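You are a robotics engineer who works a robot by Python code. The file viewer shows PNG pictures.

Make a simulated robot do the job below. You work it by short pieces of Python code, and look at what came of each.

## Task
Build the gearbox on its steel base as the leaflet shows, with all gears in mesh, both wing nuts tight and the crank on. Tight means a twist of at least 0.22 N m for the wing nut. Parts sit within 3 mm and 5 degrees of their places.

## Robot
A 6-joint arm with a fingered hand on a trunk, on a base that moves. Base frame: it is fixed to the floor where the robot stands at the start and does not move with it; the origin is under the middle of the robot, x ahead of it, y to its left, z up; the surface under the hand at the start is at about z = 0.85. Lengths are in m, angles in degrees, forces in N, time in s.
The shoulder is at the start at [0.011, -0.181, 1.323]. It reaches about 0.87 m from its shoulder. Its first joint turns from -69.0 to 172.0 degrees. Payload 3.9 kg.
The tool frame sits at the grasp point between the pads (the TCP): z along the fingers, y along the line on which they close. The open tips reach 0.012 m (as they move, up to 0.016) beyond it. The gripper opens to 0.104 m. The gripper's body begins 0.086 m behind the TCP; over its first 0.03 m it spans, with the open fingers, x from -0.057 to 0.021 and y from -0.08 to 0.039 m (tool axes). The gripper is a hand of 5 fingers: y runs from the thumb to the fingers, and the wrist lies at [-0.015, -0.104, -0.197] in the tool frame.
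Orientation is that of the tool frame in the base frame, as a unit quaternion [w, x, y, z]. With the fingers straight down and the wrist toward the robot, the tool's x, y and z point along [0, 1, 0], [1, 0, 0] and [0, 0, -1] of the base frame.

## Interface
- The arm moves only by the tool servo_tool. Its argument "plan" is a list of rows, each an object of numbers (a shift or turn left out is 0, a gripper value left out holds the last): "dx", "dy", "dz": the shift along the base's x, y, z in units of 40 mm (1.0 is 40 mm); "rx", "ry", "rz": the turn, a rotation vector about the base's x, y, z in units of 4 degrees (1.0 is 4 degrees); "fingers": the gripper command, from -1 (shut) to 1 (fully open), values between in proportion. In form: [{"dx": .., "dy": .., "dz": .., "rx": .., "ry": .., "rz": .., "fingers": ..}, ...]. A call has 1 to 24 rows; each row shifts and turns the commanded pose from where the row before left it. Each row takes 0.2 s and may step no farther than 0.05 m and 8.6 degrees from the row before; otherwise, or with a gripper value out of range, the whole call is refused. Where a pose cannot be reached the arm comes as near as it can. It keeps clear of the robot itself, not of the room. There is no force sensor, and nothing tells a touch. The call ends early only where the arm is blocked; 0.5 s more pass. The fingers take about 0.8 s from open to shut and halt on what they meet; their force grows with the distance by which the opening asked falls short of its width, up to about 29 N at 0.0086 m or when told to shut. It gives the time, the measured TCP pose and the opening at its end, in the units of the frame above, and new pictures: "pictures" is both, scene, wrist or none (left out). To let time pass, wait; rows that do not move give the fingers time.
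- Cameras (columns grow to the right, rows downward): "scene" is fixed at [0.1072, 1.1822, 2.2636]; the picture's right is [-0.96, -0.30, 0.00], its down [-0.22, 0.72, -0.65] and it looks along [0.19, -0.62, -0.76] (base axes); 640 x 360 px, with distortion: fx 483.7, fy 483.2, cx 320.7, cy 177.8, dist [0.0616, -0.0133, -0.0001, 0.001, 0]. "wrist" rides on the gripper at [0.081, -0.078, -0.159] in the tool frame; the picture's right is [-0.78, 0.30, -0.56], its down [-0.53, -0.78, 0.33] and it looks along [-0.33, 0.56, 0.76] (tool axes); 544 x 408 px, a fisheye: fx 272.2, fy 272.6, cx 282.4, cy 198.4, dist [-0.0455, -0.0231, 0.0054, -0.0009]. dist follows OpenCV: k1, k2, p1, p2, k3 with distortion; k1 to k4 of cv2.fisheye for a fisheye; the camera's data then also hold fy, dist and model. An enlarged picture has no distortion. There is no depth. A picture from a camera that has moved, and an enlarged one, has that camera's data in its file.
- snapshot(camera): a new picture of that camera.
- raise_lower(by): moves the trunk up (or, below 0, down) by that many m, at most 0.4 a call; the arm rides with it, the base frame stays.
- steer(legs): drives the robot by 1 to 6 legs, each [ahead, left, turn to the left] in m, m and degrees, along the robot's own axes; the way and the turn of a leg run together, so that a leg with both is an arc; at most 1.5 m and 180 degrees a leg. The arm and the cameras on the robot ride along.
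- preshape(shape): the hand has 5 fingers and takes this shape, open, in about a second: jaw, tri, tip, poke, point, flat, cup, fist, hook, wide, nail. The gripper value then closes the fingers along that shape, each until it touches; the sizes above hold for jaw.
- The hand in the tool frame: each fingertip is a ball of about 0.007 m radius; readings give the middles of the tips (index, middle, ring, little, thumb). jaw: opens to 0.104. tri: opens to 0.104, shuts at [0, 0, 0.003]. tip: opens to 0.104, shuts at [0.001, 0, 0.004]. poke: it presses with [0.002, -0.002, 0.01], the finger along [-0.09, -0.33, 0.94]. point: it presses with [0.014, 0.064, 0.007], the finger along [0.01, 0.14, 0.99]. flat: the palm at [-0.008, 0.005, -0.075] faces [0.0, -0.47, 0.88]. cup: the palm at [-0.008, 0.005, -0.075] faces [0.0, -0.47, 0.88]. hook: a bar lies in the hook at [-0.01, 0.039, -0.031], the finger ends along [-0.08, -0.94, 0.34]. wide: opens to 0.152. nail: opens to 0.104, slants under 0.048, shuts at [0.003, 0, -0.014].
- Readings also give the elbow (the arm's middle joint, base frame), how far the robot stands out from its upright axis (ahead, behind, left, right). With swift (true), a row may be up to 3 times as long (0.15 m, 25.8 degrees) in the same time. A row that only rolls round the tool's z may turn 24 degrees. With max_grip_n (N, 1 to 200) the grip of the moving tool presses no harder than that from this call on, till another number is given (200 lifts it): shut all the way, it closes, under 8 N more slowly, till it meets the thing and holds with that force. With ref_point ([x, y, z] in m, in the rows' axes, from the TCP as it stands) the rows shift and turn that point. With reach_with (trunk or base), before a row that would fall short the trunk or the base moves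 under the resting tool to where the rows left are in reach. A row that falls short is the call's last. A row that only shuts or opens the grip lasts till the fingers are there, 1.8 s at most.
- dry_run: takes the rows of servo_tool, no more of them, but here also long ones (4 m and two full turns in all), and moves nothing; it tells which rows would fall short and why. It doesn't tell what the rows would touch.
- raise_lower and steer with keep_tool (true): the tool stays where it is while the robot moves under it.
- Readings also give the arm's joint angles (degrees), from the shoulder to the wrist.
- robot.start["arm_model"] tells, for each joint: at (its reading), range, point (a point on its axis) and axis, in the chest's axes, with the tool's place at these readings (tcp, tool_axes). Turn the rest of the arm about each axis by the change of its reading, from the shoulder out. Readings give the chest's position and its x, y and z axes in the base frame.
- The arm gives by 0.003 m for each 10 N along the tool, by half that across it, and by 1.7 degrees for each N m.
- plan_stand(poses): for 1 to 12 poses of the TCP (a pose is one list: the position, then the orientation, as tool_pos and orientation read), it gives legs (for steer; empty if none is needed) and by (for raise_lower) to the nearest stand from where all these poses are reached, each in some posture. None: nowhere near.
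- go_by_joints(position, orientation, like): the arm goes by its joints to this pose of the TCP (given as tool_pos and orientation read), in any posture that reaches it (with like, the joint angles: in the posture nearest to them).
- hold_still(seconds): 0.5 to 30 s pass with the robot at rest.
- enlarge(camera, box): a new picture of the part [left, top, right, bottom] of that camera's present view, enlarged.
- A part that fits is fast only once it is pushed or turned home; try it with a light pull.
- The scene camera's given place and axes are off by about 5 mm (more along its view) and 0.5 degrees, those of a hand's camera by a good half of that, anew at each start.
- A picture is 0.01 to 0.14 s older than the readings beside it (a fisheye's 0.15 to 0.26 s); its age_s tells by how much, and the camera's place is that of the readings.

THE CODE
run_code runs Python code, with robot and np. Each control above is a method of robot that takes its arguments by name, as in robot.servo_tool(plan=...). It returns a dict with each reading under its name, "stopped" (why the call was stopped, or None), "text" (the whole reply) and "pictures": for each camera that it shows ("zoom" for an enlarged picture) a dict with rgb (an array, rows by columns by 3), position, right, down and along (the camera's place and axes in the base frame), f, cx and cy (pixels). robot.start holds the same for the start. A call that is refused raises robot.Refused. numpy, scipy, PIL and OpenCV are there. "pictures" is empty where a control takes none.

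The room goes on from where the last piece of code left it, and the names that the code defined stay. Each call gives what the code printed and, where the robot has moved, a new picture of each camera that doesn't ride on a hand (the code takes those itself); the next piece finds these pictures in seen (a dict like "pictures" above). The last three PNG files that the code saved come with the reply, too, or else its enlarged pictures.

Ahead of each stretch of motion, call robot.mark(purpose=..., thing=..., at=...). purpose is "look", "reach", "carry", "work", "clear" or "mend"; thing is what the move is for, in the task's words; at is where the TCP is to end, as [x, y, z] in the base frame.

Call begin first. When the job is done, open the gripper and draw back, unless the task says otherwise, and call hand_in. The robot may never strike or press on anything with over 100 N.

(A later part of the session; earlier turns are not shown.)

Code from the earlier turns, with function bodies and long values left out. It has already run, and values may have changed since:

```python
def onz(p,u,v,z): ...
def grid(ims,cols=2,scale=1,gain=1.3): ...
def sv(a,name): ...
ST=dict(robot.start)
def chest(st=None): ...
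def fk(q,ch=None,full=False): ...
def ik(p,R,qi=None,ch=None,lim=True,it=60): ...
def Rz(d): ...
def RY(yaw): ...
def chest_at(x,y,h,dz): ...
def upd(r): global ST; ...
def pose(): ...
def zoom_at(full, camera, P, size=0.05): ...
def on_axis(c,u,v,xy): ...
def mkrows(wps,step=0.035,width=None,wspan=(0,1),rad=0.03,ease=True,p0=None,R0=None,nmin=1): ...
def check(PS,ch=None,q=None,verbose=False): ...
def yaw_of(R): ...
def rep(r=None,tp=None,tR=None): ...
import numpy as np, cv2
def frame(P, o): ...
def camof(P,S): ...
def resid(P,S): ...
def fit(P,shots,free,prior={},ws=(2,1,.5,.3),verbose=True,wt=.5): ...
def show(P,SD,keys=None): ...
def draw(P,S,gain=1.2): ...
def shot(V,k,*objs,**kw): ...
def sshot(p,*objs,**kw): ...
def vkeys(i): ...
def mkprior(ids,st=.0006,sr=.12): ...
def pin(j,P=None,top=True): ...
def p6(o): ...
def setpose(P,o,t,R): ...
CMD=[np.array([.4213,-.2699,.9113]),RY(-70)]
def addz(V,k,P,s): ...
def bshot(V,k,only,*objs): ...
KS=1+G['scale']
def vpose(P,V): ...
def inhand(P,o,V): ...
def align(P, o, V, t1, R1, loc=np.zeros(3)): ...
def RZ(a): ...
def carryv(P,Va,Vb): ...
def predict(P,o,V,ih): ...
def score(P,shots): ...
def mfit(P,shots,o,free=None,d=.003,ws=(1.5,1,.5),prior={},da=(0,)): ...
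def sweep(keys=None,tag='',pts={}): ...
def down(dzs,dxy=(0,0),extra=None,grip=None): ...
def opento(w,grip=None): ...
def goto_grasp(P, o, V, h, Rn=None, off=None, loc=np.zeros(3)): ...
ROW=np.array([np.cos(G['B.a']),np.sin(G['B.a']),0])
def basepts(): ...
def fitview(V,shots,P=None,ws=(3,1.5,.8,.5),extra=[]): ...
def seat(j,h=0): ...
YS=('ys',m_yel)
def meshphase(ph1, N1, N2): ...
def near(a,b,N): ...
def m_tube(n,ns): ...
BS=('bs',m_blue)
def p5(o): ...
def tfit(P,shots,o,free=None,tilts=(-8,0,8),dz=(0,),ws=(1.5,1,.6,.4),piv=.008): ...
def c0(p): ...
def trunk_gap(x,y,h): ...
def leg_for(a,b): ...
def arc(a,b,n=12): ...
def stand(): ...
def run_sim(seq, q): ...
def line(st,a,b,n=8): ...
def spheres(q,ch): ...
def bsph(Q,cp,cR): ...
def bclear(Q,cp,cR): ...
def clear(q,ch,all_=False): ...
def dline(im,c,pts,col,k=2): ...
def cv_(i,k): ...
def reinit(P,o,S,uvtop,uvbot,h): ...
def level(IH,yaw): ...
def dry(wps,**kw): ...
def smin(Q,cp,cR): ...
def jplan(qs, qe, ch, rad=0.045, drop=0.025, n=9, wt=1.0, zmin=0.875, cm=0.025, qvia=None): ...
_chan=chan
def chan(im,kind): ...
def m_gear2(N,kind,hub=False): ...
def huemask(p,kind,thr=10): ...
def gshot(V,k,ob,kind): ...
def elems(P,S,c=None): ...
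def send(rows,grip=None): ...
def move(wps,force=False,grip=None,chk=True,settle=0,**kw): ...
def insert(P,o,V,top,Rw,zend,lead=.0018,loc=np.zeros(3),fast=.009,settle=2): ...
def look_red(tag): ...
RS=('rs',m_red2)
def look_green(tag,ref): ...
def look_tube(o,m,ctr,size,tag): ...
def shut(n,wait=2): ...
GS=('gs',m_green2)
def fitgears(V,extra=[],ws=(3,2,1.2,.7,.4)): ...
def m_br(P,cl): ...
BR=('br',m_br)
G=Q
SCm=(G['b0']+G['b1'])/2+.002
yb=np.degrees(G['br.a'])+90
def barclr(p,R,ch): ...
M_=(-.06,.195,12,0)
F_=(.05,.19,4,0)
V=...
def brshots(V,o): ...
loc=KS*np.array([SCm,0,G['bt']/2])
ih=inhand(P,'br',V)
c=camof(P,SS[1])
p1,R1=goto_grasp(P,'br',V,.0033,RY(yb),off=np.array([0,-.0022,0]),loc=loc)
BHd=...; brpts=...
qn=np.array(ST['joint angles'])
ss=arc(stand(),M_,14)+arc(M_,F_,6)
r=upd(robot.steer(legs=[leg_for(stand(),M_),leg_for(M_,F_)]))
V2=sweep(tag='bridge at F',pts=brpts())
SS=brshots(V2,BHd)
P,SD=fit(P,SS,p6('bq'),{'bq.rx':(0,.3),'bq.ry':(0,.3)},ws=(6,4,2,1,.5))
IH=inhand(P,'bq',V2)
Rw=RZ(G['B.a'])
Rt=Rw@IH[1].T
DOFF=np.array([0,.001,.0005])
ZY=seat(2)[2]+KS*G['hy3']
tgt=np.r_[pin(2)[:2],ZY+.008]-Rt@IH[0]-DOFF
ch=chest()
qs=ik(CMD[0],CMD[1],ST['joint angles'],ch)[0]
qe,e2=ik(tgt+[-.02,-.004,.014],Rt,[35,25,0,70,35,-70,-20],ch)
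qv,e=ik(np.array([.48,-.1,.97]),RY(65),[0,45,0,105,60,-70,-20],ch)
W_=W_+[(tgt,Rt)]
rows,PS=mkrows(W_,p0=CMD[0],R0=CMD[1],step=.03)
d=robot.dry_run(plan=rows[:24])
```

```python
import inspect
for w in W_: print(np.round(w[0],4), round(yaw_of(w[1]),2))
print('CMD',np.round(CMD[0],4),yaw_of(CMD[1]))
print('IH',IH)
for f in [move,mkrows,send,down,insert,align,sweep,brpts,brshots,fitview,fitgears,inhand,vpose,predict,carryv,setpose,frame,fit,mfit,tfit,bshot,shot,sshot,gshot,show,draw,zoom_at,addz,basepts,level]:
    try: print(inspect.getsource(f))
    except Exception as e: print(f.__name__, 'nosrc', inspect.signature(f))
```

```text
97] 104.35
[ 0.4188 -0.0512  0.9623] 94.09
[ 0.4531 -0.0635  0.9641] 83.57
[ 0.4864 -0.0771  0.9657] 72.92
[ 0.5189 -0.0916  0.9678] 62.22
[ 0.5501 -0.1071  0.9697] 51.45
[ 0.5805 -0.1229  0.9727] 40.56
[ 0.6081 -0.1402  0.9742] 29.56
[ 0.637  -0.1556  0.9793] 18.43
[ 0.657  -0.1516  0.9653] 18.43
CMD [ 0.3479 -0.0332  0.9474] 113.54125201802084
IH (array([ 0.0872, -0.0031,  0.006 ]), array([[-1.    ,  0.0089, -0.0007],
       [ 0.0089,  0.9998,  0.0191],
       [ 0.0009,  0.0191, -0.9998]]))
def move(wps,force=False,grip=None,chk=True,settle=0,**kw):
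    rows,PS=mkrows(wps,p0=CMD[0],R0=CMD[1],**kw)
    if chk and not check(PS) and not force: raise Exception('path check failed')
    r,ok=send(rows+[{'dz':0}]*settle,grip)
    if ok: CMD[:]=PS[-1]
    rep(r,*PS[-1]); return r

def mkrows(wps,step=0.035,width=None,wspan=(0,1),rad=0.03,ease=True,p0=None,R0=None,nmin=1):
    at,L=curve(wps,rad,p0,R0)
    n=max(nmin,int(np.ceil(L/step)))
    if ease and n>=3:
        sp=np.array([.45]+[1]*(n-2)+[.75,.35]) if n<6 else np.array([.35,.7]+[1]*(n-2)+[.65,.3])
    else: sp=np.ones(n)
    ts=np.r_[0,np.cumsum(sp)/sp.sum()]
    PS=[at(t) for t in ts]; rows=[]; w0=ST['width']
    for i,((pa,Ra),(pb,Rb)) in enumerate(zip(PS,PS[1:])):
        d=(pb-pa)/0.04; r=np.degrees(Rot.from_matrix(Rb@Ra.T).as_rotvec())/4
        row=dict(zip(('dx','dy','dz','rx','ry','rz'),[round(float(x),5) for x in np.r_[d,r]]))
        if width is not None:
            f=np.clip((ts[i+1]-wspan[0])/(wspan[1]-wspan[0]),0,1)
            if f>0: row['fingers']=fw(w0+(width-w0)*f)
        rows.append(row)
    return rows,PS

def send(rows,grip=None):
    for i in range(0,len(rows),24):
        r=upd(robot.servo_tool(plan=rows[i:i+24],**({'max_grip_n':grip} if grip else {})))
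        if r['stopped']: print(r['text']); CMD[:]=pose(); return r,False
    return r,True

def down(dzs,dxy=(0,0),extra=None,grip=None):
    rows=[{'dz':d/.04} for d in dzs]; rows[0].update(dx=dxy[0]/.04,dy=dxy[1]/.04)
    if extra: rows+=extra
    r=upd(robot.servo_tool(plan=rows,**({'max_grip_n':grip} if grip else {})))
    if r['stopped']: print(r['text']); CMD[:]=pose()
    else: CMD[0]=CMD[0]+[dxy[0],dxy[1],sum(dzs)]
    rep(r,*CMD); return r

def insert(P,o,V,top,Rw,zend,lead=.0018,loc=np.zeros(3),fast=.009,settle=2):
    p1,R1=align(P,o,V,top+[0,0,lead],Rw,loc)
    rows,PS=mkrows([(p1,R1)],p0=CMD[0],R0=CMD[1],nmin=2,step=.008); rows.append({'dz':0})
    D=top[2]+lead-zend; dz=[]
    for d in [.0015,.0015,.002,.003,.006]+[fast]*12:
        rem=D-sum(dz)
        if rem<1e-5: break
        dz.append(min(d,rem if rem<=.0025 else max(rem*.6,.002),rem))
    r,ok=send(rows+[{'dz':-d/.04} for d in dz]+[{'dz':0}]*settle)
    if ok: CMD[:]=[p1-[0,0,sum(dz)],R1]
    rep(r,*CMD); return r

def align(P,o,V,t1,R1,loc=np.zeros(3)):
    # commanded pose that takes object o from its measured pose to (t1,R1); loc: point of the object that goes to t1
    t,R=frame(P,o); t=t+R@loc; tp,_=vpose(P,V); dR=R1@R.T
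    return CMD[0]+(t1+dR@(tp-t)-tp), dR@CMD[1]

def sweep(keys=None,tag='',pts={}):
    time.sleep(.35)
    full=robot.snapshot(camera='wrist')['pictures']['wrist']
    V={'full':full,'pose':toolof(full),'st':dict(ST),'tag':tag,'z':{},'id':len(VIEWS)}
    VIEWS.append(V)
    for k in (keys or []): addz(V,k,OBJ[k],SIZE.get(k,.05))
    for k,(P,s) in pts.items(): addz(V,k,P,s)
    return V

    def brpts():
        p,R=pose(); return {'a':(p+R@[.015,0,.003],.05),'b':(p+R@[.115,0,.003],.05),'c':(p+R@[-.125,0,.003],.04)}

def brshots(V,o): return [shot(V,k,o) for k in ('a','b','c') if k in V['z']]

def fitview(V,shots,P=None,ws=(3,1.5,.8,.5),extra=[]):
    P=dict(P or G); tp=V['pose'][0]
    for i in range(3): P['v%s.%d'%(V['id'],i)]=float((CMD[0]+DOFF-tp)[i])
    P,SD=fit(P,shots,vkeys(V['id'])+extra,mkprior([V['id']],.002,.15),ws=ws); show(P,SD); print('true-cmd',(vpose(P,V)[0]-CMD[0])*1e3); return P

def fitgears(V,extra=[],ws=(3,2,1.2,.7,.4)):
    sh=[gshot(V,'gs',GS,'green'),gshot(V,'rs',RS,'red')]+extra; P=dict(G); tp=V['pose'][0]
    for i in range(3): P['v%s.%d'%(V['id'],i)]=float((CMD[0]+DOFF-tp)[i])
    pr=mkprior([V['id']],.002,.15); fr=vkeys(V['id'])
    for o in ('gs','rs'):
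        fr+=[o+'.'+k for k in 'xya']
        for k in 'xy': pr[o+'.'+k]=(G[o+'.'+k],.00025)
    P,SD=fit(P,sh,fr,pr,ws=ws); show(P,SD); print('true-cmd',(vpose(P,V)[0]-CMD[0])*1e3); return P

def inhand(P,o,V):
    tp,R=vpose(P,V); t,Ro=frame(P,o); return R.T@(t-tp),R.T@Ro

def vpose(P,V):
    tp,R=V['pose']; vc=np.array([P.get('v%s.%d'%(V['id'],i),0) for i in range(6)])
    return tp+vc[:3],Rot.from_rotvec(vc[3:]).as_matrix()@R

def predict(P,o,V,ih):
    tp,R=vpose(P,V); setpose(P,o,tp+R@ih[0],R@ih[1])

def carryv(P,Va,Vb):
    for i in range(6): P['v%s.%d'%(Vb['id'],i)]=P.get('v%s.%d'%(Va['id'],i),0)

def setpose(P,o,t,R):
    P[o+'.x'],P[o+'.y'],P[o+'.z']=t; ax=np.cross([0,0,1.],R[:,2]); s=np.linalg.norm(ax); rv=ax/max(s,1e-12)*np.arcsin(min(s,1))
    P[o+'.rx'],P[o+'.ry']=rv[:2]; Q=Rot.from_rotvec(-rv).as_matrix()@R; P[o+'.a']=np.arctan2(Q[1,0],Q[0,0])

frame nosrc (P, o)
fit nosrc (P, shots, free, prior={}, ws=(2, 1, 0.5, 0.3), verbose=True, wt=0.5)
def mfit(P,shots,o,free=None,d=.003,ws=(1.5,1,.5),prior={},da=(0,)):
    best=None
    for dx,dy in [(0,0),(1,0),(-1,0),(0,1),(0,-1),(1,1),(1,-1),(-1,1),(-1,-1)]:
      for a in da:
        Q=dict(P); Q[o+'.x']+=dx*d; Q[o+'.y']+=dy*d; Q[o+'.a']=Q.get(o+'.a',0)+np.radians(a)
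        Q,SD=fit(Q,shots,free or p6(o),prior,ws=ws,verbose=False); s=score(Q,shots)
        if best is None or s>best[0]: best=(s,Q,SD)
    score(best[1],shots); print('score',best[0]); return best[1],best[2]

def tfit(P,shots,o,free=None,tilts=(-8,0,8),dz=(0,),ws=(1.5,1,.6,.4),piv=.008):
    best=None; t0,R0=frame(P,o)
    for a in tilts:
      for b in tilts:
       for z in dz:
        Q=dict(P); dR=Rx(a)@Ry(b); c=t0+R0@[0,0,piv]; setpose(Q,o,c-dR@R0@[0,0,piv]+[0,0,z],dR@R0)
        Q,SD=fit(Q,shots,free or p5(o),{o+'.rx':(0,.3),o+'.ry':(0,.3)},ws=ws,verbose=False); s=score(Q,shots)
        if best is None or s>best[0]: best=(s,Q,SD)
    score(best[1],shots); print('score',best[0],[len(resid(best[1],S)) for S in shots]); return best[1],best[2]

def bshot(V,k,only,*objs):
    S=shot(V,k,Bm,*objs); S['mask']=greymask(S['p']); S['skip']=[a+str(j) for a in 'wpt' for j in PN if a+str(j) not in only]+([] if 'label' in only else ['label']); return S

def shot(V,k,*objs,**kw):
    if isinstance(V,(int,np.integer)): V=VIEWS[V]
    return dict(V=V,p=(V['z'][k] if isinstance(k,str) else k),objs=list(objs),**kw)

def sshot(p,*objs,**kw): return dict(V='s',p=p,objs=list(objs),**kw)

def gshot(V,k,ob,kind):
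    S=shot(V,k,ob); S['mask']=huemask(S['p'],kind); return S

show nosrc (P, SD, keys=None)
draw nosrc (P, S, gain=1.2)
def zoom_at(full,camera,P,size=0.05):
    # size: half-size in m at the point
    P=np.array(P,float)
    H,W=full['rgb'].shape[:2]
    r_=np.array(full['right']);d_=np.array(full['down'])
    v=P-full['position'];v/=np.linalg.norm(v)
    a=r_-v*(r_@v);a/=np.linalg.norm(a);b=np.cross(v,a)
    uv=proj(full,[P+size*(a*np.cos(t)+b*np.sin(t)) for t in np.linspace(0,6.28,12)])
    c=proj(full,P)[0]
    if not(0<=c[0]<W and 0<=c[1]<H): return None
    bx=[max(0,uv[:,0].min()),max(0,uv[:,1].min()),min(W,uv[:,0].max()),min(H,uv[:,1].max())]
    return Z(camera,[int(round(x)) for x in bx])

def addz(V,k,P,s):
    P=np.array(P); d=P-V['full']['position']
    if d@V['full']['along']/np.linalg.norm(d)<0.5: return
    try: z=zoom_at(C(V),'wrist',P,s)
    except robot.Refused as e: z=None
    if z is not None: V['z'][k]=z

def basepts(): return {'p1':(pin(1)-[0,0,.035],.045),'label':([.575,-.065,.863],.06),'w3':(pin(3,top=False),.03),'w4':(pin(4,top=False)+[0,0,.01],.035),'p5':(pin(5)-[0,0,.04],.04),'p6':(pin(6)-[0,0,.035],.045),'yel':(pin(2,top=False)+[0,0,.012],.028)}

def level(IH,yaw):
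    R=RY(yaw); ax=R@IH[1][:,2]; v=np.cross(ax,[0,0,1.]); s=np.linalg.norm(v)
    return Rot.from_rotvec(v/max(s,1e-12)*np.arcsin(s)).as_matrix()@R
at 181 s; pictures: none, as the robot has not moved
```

```python
robot.mark(purpose='carry',thing='orange bridge',at=[0.657,-0.1516,0.917])
r=move(W_,step=.03,settle=2)
pts=dict(basepts()); pts.update(brpts())
pts['gs']=(np.array([G['gs.x'],G['gs.y'],G.get('gs.z',.89)+.005]),.06)
pts['rs']=(np.array([G['rs.x'],G['rs.y'],G.get('rs.z',.88)+.005]),.06)
VBH=sweep(tag='bridge hover',pts=pts)
print(VBH['z'].keys())
sv(VBH['full']['rgb'],'full.png') if False else None
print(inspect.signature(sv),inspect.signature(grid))
from PIL import Image
Image.fromarray(VBH['full']['rgb']).resize((1088,816)).save('f.png')
```

```text
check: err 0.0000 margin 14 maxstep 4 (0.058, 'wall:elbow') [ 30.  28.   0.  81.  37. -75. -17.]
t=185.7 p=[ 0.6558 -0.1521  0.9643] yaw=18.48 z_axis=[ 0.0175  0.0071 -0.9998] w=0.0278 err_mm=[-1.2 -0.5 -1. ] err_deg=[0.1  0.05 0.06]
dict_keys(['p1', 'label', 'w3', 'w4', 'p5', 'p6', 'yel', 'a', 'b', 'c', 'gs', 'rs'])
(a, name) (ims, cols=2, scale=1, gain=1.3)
at 186 s; pictures: scene, f.png
```

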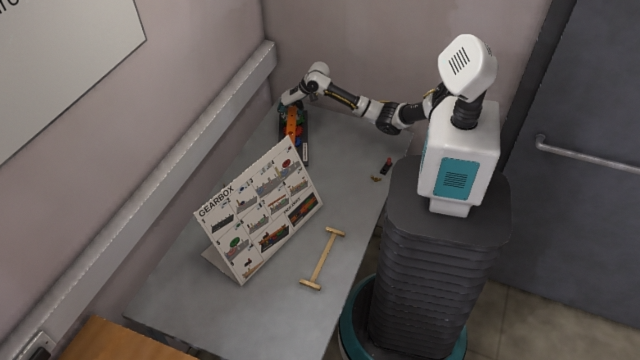

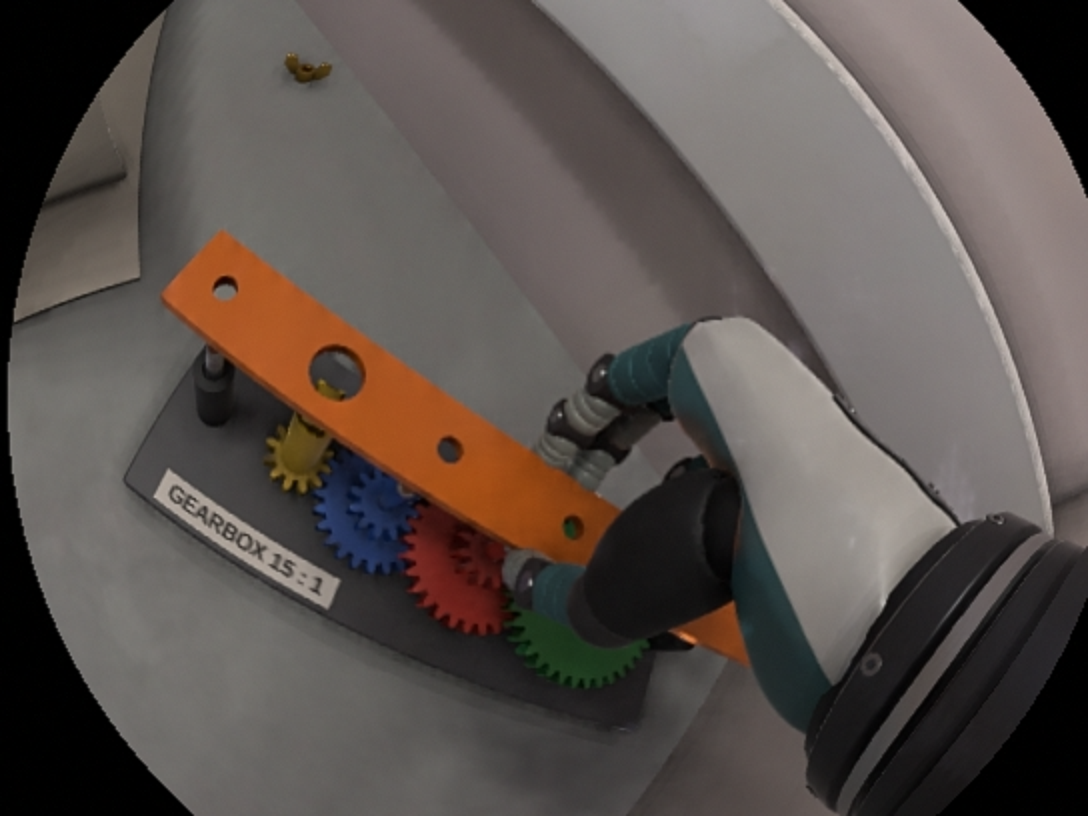

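```python
V=VBH
addz(V,'nut2',[0.8055,0.185,0.858],.04)
addz(V,'lab2',[.575,-.065,.863],.06)
P=dict(G); tp=V['pose'][0]
for i in range(3): P['v%s.%d'%(V['id'],i)]=float((CMD[0]+DOFF-tp)[i])
predict(P,'bq',V,IH)
print(frame(P,'bq'), pin(2))
ims=[]
for k in ['a','b','c']: ims.append(draw(P,shot(V,k,BHd)))
ims.append(draw(P,bshot(V,'p1',['p1','t1','w1','label'])))
ims.append(draw(P,bshot(V,'label',['label'])))
ims.append(V['z']['nut2']['rgb'])
sv(grid(ims,3),'a.png')
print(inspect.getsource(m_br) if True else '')
```

```text
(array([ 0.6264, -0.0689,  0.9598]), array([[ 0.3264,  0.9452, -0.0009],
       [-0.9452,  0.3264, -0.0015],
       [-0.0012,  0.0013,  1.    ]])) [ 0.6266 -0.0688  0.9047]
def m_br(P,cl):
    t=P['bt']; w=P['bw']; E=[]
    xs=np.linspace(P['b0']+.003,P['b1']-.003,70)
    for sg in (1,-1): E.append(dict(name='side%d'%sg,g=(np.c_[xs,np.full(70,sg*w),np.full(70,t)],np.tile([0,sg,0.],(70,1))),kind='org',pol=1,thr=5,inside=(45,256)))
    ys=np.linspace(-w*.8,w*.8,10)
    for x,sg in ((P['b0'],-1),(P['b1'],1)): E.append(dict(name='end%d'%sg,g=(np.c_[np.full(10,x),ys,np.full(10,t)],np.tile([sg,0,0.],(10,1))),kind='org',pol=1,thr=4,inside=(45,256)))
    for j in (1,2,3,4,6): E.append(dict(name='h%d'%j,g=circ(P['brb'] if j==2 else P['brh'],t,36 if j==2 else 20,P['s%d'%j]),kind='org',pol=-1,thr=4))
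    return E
at 186 s; pictures: a.png
```

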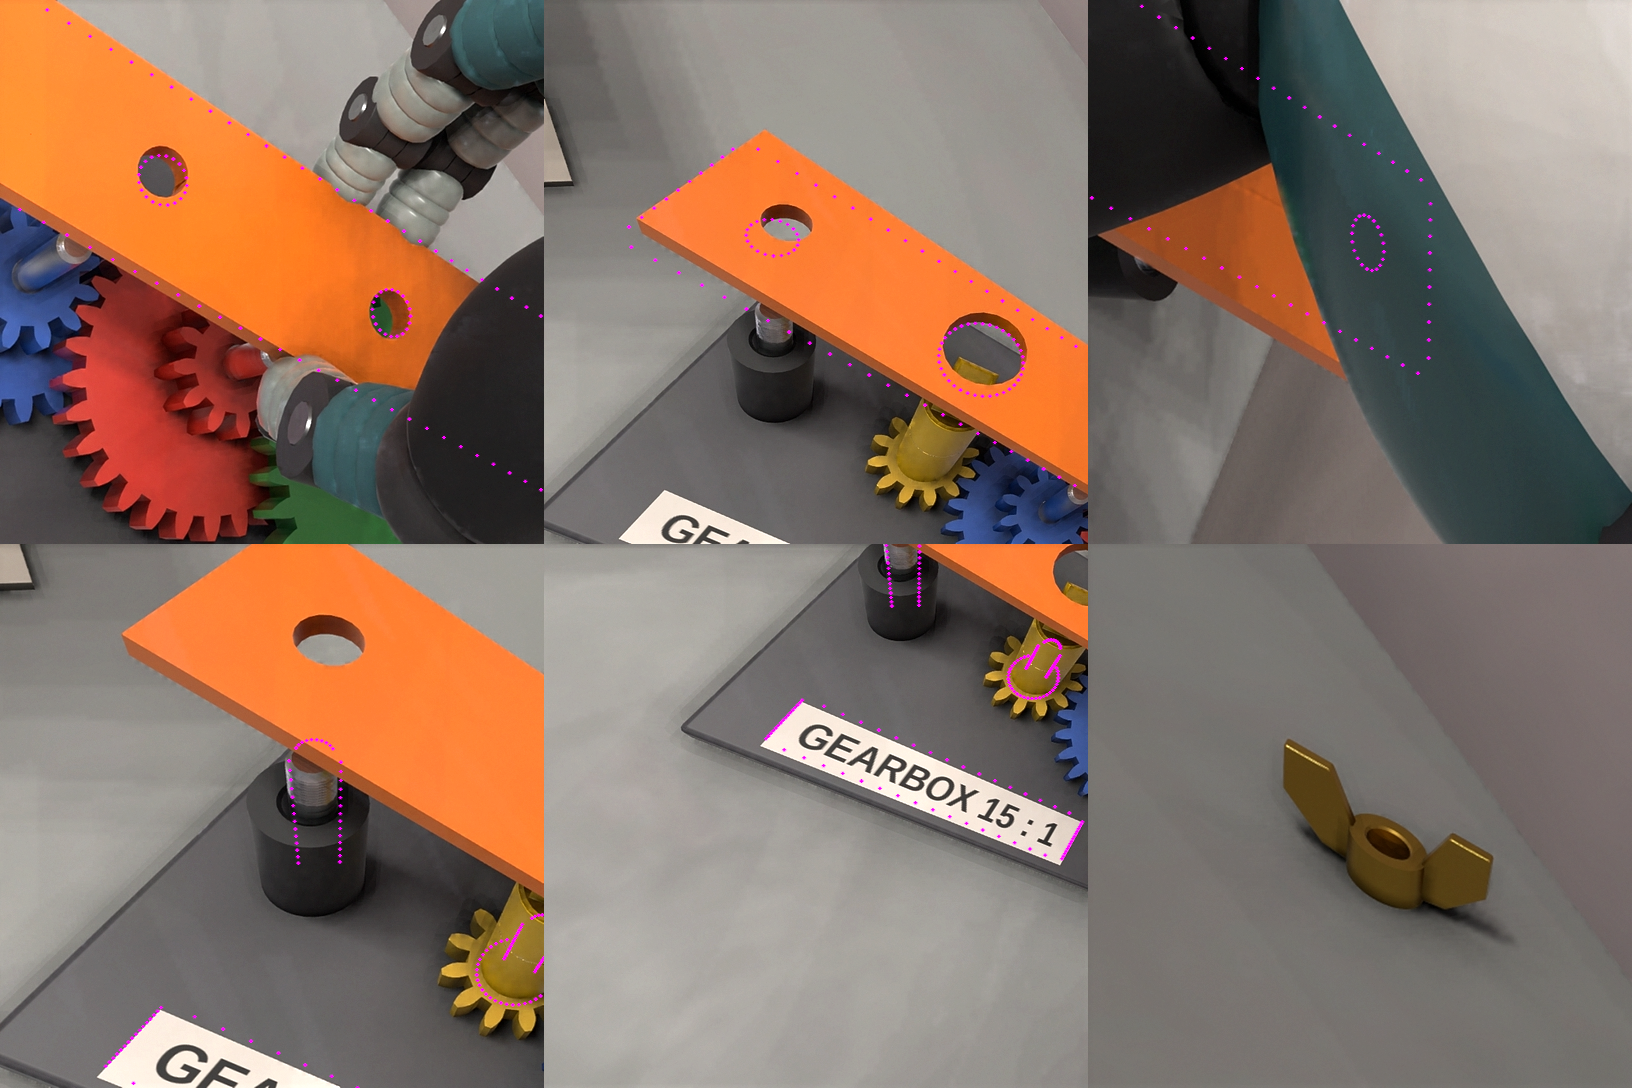

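```python
print([k for k in G if k.startswith(('ys.','bs.','rs.','gs.','B.'))])
print({k:round(G[k],5) for k in ['bt','bw','b0','b1','brb','brh','s1','s2','s3','s4','s5','s6'] if k in G})
addz(V,'bl',[G['bs.x'],G['bs.y'],.875],.045)
def fitbr(V,P0,extra=[],lab='label',yawtry=(0,1,2,-1,-2),std=.002):
    sh=[bshot(V,lab,['label'])]+extra
    P=dict(P0); pr=mkprior([V['id']],std,.15)
    P,SD=fit(P,sh,vkeys(V['id']),pr,ws=(3,2,1.2,.7,.4)); show(P,SD); print('true-cmd',(vpose(P,V)[0]-CMD[0])*1e3)
    return P,sh
ex=[gshot(V,'gs',GS,'green'),gshot(V,'rs',RS,'red'),gshot(V,'yel',YS,'yellow') ,bshot(V,'p1',['p1'])]
P=dict(G)
for i in range(3): P['v%s.%d'%(V['id'],i)]=float((CMD[0]+DOFF-tp)[i])
ims=[draw(P,s) for s in ex]
sv(grid(ims,2),'a.png')
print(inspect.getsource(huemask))
```

```text
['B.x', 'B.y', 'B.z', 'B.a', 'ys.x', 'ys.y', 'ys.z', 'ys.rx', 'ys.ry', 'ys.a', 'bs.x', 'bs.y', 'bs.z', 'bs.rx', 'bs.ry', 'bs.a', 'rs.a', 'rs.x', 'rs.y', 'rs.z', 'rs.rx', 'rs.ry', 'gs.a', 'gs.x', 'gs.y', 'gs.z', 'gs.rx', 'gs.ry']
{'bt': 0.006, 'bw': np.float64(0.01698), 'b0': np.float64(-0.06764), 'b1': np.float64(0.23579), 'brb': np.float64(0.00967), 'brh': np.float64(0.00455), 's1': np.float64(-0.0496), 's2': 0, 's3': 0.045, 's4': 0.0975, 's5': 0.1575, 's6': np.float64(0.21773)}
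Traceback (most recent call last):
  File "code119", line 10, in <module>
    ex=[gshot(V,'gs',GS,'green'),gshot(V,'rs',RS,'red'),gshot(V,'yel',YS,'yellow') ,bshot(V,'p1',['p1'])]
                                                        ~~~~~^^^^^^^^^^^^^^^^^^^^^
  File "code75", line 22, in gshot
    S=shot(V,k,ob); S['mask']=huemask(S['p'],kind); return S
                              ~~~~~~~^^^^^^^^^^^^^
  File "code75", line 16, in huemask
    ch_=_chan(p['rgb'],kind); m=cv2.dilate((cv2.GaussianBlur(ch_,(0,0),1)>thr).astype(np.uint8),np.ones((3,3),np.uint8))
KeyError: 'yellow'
at 186 s; pictures: 578_zoom.png
```

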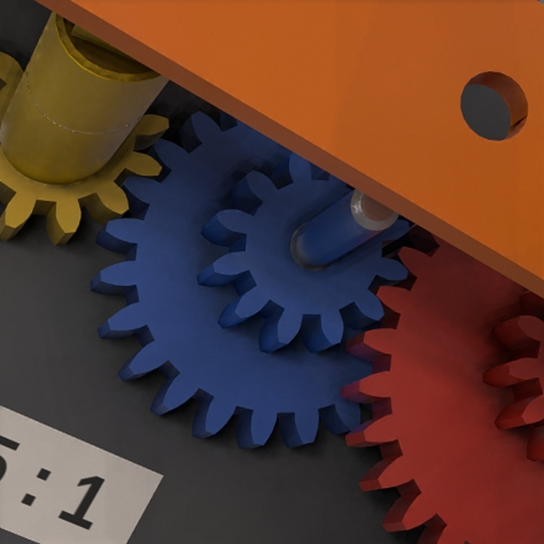

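```python
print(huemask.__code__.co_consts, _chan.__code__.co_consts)
ex=[gshot(V,'gs',GS,'green'),gshot(V,'rs',RS,'red'),shot(V,'yel',YS),shot(V,'bl',BS),bshot(V,'p1',['p1']),bshot(V,'label',['label'])]
P=dict(G)
for i in range(3): P['v%s.%d'%(V['id'],i)]=float((CMD[0]+DOFF-tp)[i])
pr=mkprior([V['id']],.002,.15); fr=vkeys(V['id'])
for o in ('gs','rs','bs','ys'):
    fr+=[o+'.'+k for k in 'xya']
    for k in 'xy': pr[o+'.'+k]=(G[o+'.'+k],.00025)
P,SD=fit(P,ex,fr,pr,ws=(3,2,1.2,.7,.4)); show(P,SD); print('true-cmd',(vpose(P,V)[0]-CMD[0])*1e3)
PV=dict(P)
ims=[draw(P,s) for s in ex]
sv(grid(ims,3),'a.png')
```

```text
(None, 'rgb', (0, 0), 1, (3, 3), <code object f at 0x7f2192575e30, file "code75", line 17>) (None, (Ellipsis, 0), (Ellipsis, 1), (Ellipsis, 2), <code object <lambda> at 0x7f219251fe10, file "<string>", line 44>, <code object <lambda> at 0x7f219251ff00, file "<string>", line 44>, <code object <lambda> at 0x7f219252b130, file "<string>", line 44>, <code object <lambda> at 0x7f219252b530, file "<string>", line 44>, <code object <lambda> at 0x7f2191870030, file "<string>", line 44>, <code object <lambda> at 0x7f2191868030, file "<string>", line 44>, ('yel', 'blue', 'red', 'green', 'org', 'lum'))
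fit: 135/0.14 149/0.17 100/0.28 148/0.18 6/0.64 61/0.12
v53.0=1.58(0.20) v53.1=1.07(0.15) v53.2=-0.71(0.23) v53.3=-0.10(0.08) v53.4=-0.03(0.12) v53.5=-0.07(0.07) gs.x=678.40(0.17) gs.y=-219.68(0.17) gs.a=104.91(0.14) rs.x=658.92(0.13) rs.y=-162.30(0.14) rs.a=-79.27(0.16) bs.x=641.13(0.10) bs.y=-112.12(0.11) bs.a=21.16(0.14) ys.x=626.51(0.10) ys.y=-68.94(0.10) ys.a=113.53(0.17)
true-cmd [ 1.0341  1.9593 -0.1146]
at 186 s; pictures: a.png
```

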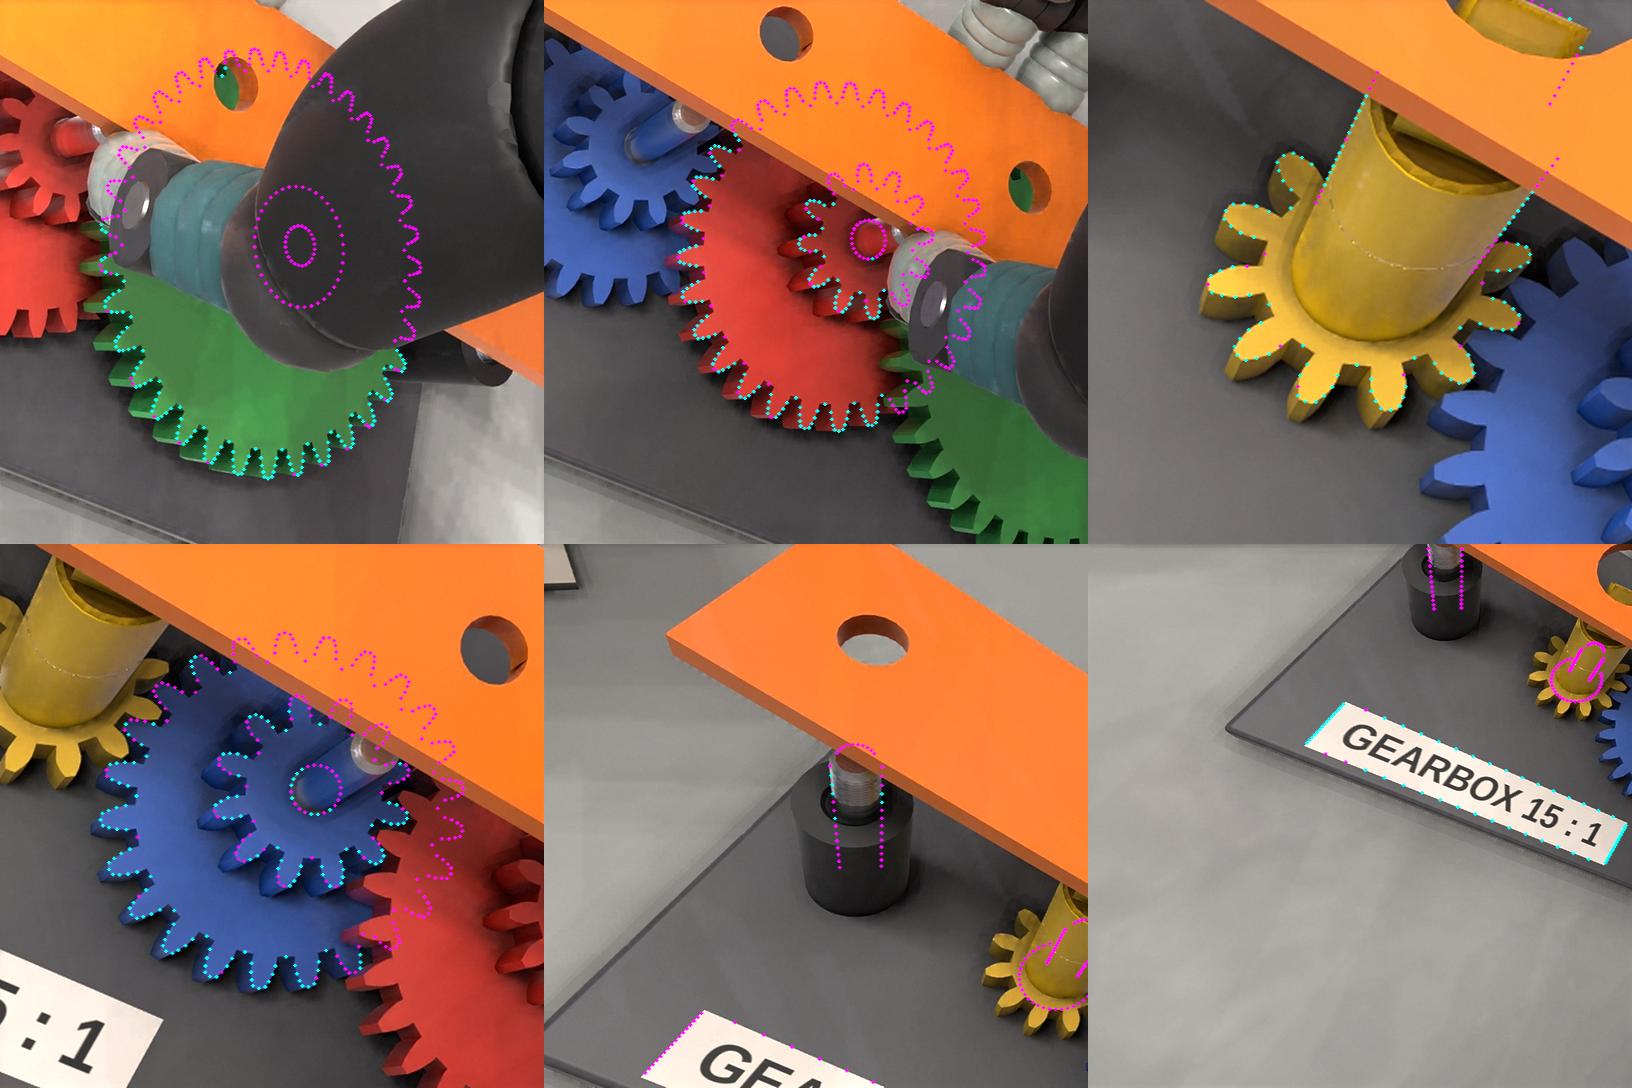

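```python
def fitbq(P,V,IH,yaws=(0,1,2,-1,-2)):
    best=None; sh=brshots(V,BHd)
    for a in yaws:
        Q=dict(P); predict(Q,'bq',V,IH); t,R=frame(Q,'bq'); c=t+R@[.087,0,0]
        setpose(Q,'bq',c-Rz(a)@R@[.087,0,0],Rz(a)@R)
        Q,SD=fit(Q,sh,p6('bq'),{},ws=(3,2,1,.6,.4),verbose=False); s=score(Q,sh)
        if best is None or s>best[0]: best=(s,Q,SD)
    s,Q,SD=best; score(Q,sh); print('score',s,[ (len(resid(Q,S)),round(float(np.std(resid(Q,S))),2)) for S in sh]); show(Q,SD)
    t,R=frame(Q,'bq')
    for j in (1,2,3,4,5,6):
        h=t+R@[G['s%d'%j],0,0]; d=h-pin(j); Rw=RZ(G['B.a']); print(j,'along,lat mm',np.round((Rw.T@d)[:2]*1e3,2),'z under',round(h[2],4),'pin top',round(pin(j)[2],4))
    return Q,sh
P,sh=fitbq(PV,V,IH)
print(IH, inhand(P,'bq',V))
sv(grid([draw(P,s) for s in sh],3),'a.png')
```

```text
score 144 [(61, 0.55), (91, 0.34), (12, 0.07)]
bq.x=630.68(0.14) bq.y=-66.07(0.11) bq.z=958.26(0.24) bq.a=-73.47(0.10) bq.rx=-0.74(0.27) bq.ry=-0.37(0.39)
1 along,lat mm [-0.58  6.83] z under 0.9576 pin top 0.9311
2 along,lat mm [-1.27  4.74] z under 0.9583 pin top 0.9047
3 along,lat mm [-1.89  2.85] z under 0.9589 pin top 0.9189
4 along,lat mm [-2.62  0.64] z under 0.9596 pin top 0.9189
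5 along,lat mm [-3.45 -1.89] z under 0.9605 pin top 0.9189
6 along,lat mm [-4.28 -4.42] z under 0.9613 pin top 0.9311
(array([ 0.0872, -0.0031,  0.006 ]), array([[-1.    ,  0.0089, -0.0007],
       [ 0.0089,  0.9998,  0.0191],
       [ 0.0009,  0.0191, -0.9998]])) (array([0.0879, 0.0003, 0.0068]), array([[-0.9993, -0.0339,  0.0129],
       [-0.0336,  0.9993,  0.0183],
       [-0.0135,  0.0179, -0.9997]]))
at 186 s; pictures: a.png
```

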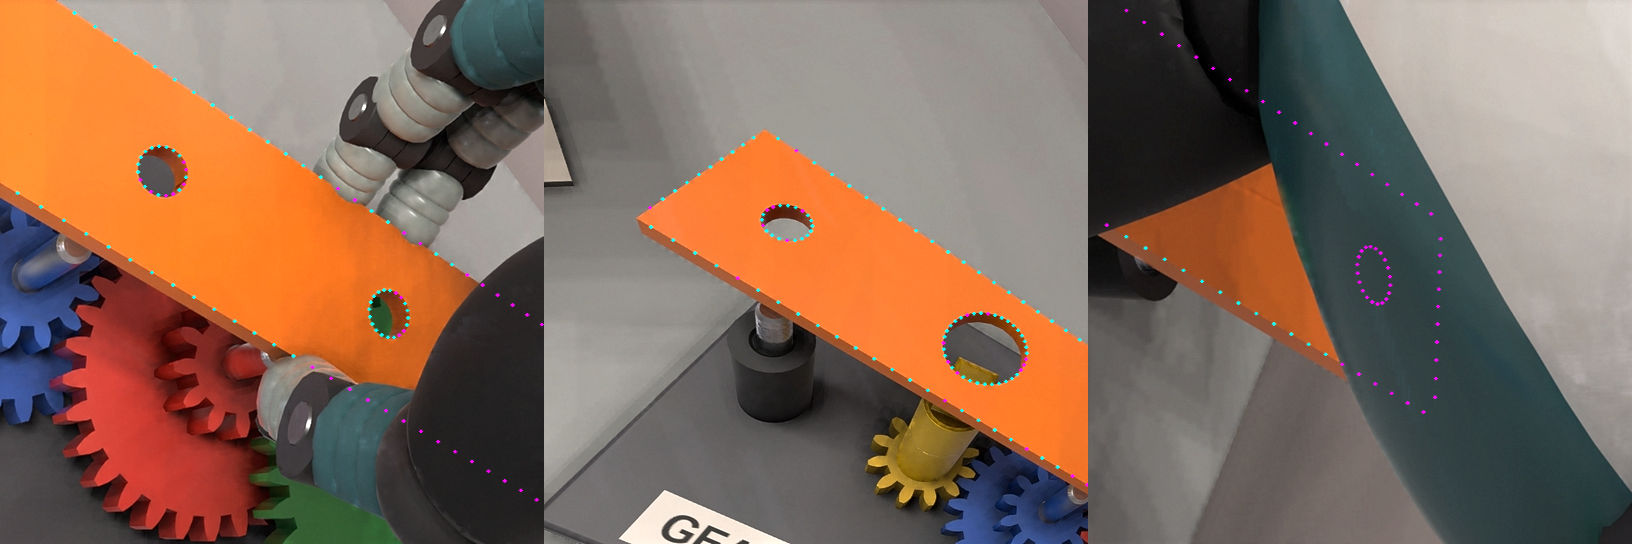

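```python
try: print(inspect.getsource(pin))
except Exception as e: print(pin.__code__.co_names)
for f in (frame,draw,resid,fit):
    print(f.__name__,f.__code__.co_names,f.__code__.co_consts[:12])
print(KS, G.get('KS'), G.get('ks'))
print([k for k in G if '.' not in k])
print([ (np.linalg.norm((pin(j)-pin(2))[:2])) for j in range(1,7)])
```

```text
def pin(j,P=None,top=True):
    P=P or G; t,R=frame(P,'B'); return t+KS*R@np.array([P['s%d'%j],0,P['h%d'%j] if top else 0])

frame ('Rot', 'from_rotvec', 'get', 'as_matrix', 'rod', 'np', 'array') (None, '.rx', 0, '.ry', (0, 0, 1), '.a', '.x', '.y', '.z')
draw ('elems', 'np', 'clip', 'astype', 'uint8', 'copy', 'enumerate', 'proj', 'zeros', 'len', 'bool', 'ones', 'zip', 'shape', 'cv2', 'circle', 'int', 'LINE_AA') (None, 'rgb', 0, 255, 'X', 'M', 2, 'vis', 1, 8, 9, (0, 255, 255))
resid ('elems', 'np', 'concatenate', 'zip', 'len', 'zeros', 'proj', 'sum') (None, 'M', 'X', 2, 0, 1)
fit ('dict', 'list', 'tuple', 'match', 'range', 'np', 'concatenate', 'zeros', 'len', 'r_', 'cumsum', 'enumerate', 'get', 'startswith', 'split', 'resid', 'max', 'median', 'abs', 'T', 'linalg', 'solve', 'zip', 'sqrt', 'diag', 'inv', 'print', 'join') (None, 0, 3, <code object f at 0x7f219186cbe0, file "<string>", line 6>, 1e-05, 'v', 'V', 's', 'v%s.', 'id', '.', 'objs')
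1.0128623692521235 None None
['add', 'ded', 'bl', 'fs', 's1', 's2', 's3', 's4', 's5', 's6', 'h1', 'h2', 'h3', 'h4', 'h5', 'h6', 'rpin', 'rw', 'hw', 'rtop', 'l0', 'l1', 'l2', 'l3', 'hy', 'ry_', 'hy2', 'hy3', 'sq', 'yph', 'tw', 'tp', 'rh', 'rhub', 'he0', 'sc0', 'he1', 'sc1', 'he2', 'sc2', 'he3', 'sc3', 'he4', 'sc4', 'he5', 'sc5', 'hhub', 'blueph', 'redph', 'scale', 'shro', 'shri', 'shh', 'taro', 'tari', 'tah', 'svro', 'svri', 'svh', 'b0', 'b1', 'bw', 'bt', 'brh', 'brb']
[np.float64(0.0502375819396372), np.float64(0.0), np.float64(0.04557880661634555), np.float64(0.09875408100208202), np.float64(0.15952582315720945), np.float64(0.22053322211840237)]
at 186 s; pictures: none, as the robot has not moved
```

```python
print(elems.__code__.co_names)
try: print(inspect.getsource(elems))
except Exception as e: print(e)
def holes(Q):
    t,R=frame(Q,'bq'); Rw=RZ(G['B.a'])
    for j in (1,2,3,4,5,6):
        h=t+KS*R@[G['s%d'%j],0,0]; d=h-pin(j); print(j,'along,lat mm',np.round((Rw.T@d)[:2]*1e3,2),'z under',round(h[2],4),'pin top',round(pin(j)[2],4))
holes(P)
print({k:G[k] for k in ['hy','hy2','hy3','ry_','sq','rpin','h1','h2','h3','svh','scale']})
```

```text
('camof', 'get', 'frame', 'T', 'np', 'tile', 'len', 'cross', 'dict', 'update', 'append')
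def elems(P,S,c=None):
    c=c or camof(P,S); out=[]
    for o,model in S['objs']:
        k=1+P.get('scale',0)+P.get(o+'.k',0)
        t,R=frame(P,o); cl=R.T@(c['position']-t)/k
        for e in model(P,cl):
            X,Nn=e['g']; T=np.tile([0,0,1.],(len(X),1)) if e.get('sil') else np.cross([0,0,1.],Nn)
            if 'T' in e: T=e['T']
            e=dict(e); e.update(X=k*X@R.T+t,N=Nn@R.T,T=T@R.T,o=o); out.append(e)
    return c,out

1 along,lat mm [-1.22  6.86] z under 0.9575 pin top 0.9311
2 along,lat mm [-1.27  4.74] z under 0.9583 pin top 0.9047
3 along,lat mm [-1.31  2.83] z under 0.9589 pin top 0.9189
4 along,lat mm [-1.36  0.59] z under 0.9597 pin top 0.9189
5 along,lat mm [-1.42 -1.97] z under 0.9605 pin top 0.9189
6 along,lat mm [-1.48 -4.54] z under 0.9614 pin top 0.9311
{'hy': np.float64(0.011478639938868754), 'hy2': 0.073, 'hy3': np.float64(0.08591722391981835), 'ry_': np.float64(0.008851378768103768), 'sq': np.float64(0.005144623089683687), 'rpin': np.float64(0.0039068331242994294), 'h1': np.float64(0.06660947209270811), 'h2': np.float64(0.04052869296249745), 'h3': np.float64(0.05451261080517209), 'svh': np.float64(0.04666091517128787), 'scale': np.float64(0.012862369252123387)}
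at 186 s; pictures: none, as the robot has not moved
```

```python
Rw=RZ(G['B.a']); IH=inhand(P,'bq',V); PBH=dict(P)
t1=np.r_[pin(2)[:2],.9555]
p1,R1=align(P,'bq',V,t1,Rw)
rows,PS=mkrows([(p1,R1)],p0=CMD[0],R0=CMD[1],nmin=3,step=.008)
print(rows)
dz=[.002,.004,.004,.002]
r,ok=send(rows+[{'dz':-d/.04} for d in dz]+[{'dz':0}]*2)
if ok: CMD[:]=[p1-[0,0,sum(dz)],R1]
rep(r,*CMD)
def brview(tag):
    pts={'label':([.575,-.065,.863],.06),'p1':(pin(1)-[0,0,.02],.035),'yel':(pin(2,top=False)+[0,0,.012],.028),'bl':([G['bs.x'],G['bs.y'],.875],.045),'p6':(pin(6)-[0,0,.012],.025)}
    pts.update(brpts())
    pts['gs']=(np.array([G['gs.x'],G['gs.y'],G.get('gs.z',.89)+.005]),.06)
    pts['rs']=(np.array([G['rs.x'],G['rs.y'],G.get('rs.z',.88)+.005]),.06)
    return sweep(tag=tag,pts=pts)
def fitv(V,doff):
    ex=[gshot(V,'gs',GS,'green'),gshot(V,'rs',RS,'red'),shot(V,'yel',YS),shot(V,'bl',BS),bshot(V,'label',['label'])]
    P=dict(G); tp=V['pose'][0]
    for i in range(3): P['v%s.%d'%(V['id'],i)]=float((CMD[0]+doff-tp)[i])
    pr=mkprior([V['id']],.002,.15); fr=vkeys(V['id'])
    for o in ('gs','rs','bs','ys'):
        fr+=[o+'.'+k for k in 'xya']
        for k in 'xy': pr[o+'.'+k]=(G[o+'.'+k],.00025)
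    P,SD=fit(P,ex,fr,pr,ws=(3,2,1.2,.7,.4)); show(P,SD); print('true-cmd',(vpose(P,V)[0]-CMD[0])*1e3); return P,ex
DOFF=np.array([.001,.002,0.])
V=VB2=brview('bridge 2')
PV,ex=fitv(V,DOFF)
P,sh=fitbq(PV,V,IH,yaws=(0,1,-1)); holes(P)
sv(grid([draw(P,s) for s in sh]+[V['z']['p1']['rgb'],V['z']['p6']['rgb'],draw(P,ex[1])],3),'a.png')
```

```text
[{'dx': -0.00239, 'dy': -0.00701, 'dz': -0.01768, 'rx': 0.03218, 'ry': 0.01687, 'rz': 0.1064}, {'dx': -0.00531, 'dy': -0.01558, 'dz': -0.0393, 'rx': 0.07152, 'ry': 0.03748, 'rz': 0.23644}, {'dx': -0.00398, 'dy': -0.01169, 'dz': -0.02947, 'rx': 0.05364, 'ry': 0.02811, 'rz': 0.17733}, {'dx': -0.00186, 'dy': -0.00545, 'dz': -0.01375, 'rx': 0.02503, 'ry': 0.01312, 'rz': 0.08276}]
t=187.8 p=[ 0.6558 -0.1526  0.9495] yaw=20.78 z_axis=[ 0.0108  0.0192 -0.9998] w=0.0277 err_mm=[-0.7  0.6  0.2] err_deg=[ 0.03  0.02 -0.05]
fit: 129/0.11 129/0.15 54/0.23 133/0.22 64/0.11
v54.0=1.86(0.19) v54.1=1.31(0.17) v54.2=-0.11(0.24) v54.3=-0.11(0.10) v54.4=-0.08(0.13) v54.5=-0.00(0.07) gs.x=678.36(0.18) gs.y=-219.68(0.18) gs.a=104.86(0.15) rs.x=658.94(0.13) rs.y=-162.38(0.15) rs.a=-79.27(0.17) bs.x=641.13(0.10) bs.y=-112.05(0.12) bs.a=21.13(0.17) ys.x=626.49(0.11) ys.y=-69.00(0.12) ys.a=113.46(0.23)
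true-cmd [-0.7254  1.9432  0.8697]
score 141 [(61, 0.54), (94, 0.37), (10, 0.19)]
bq.x=623.86(0.14) bq.y=-69.54(0.12) bq.z=944.45(0.25) bq.a=-70.28(0.11) bq.rx=-0.06(0.29) bq.ry=0.08(0.38)
1 along,lat mm [ 0.45 -3.51] z under 0.9444 pin top 0.9311
2 along,lat mm [-0.2  -2.83] z under 0.9444 pin top 0.9047
3 along,lat mm [-0.78 -2.22] z under 0.9445 pin top 0.9189
4 along,lat mm [-1.46 -1.51] z under 0.9445 pin top 0.9189
5 along,lat mm [-2.24 -0.69] z under 0.9445 pin top 0.9189
6 along,lat mm [-3.02  0.13] z under 0.9446 pin top 0.9311
1 along,lat mm [-0.19 -3.52] z under 0.9444 pin top 0.9311
2 along,lat mm [-0.2  -2.83] z under 0.9444 pin top 0.9047
3 along,lat mm [-0.2  -2.21] z under 0.9445 pin top 0.9189
4 along,lat mm [-0.2  -1.49] z under 0.9445 pin top 0.9189
5 along,lat mm [-0.21 -0.66] z under 0.9445 pin top 0.9189
6 along,lat mm [-0.22  0.16] z under 0.9446 pin top 0.9311
at 188 s; pictures: scene, a.png
```

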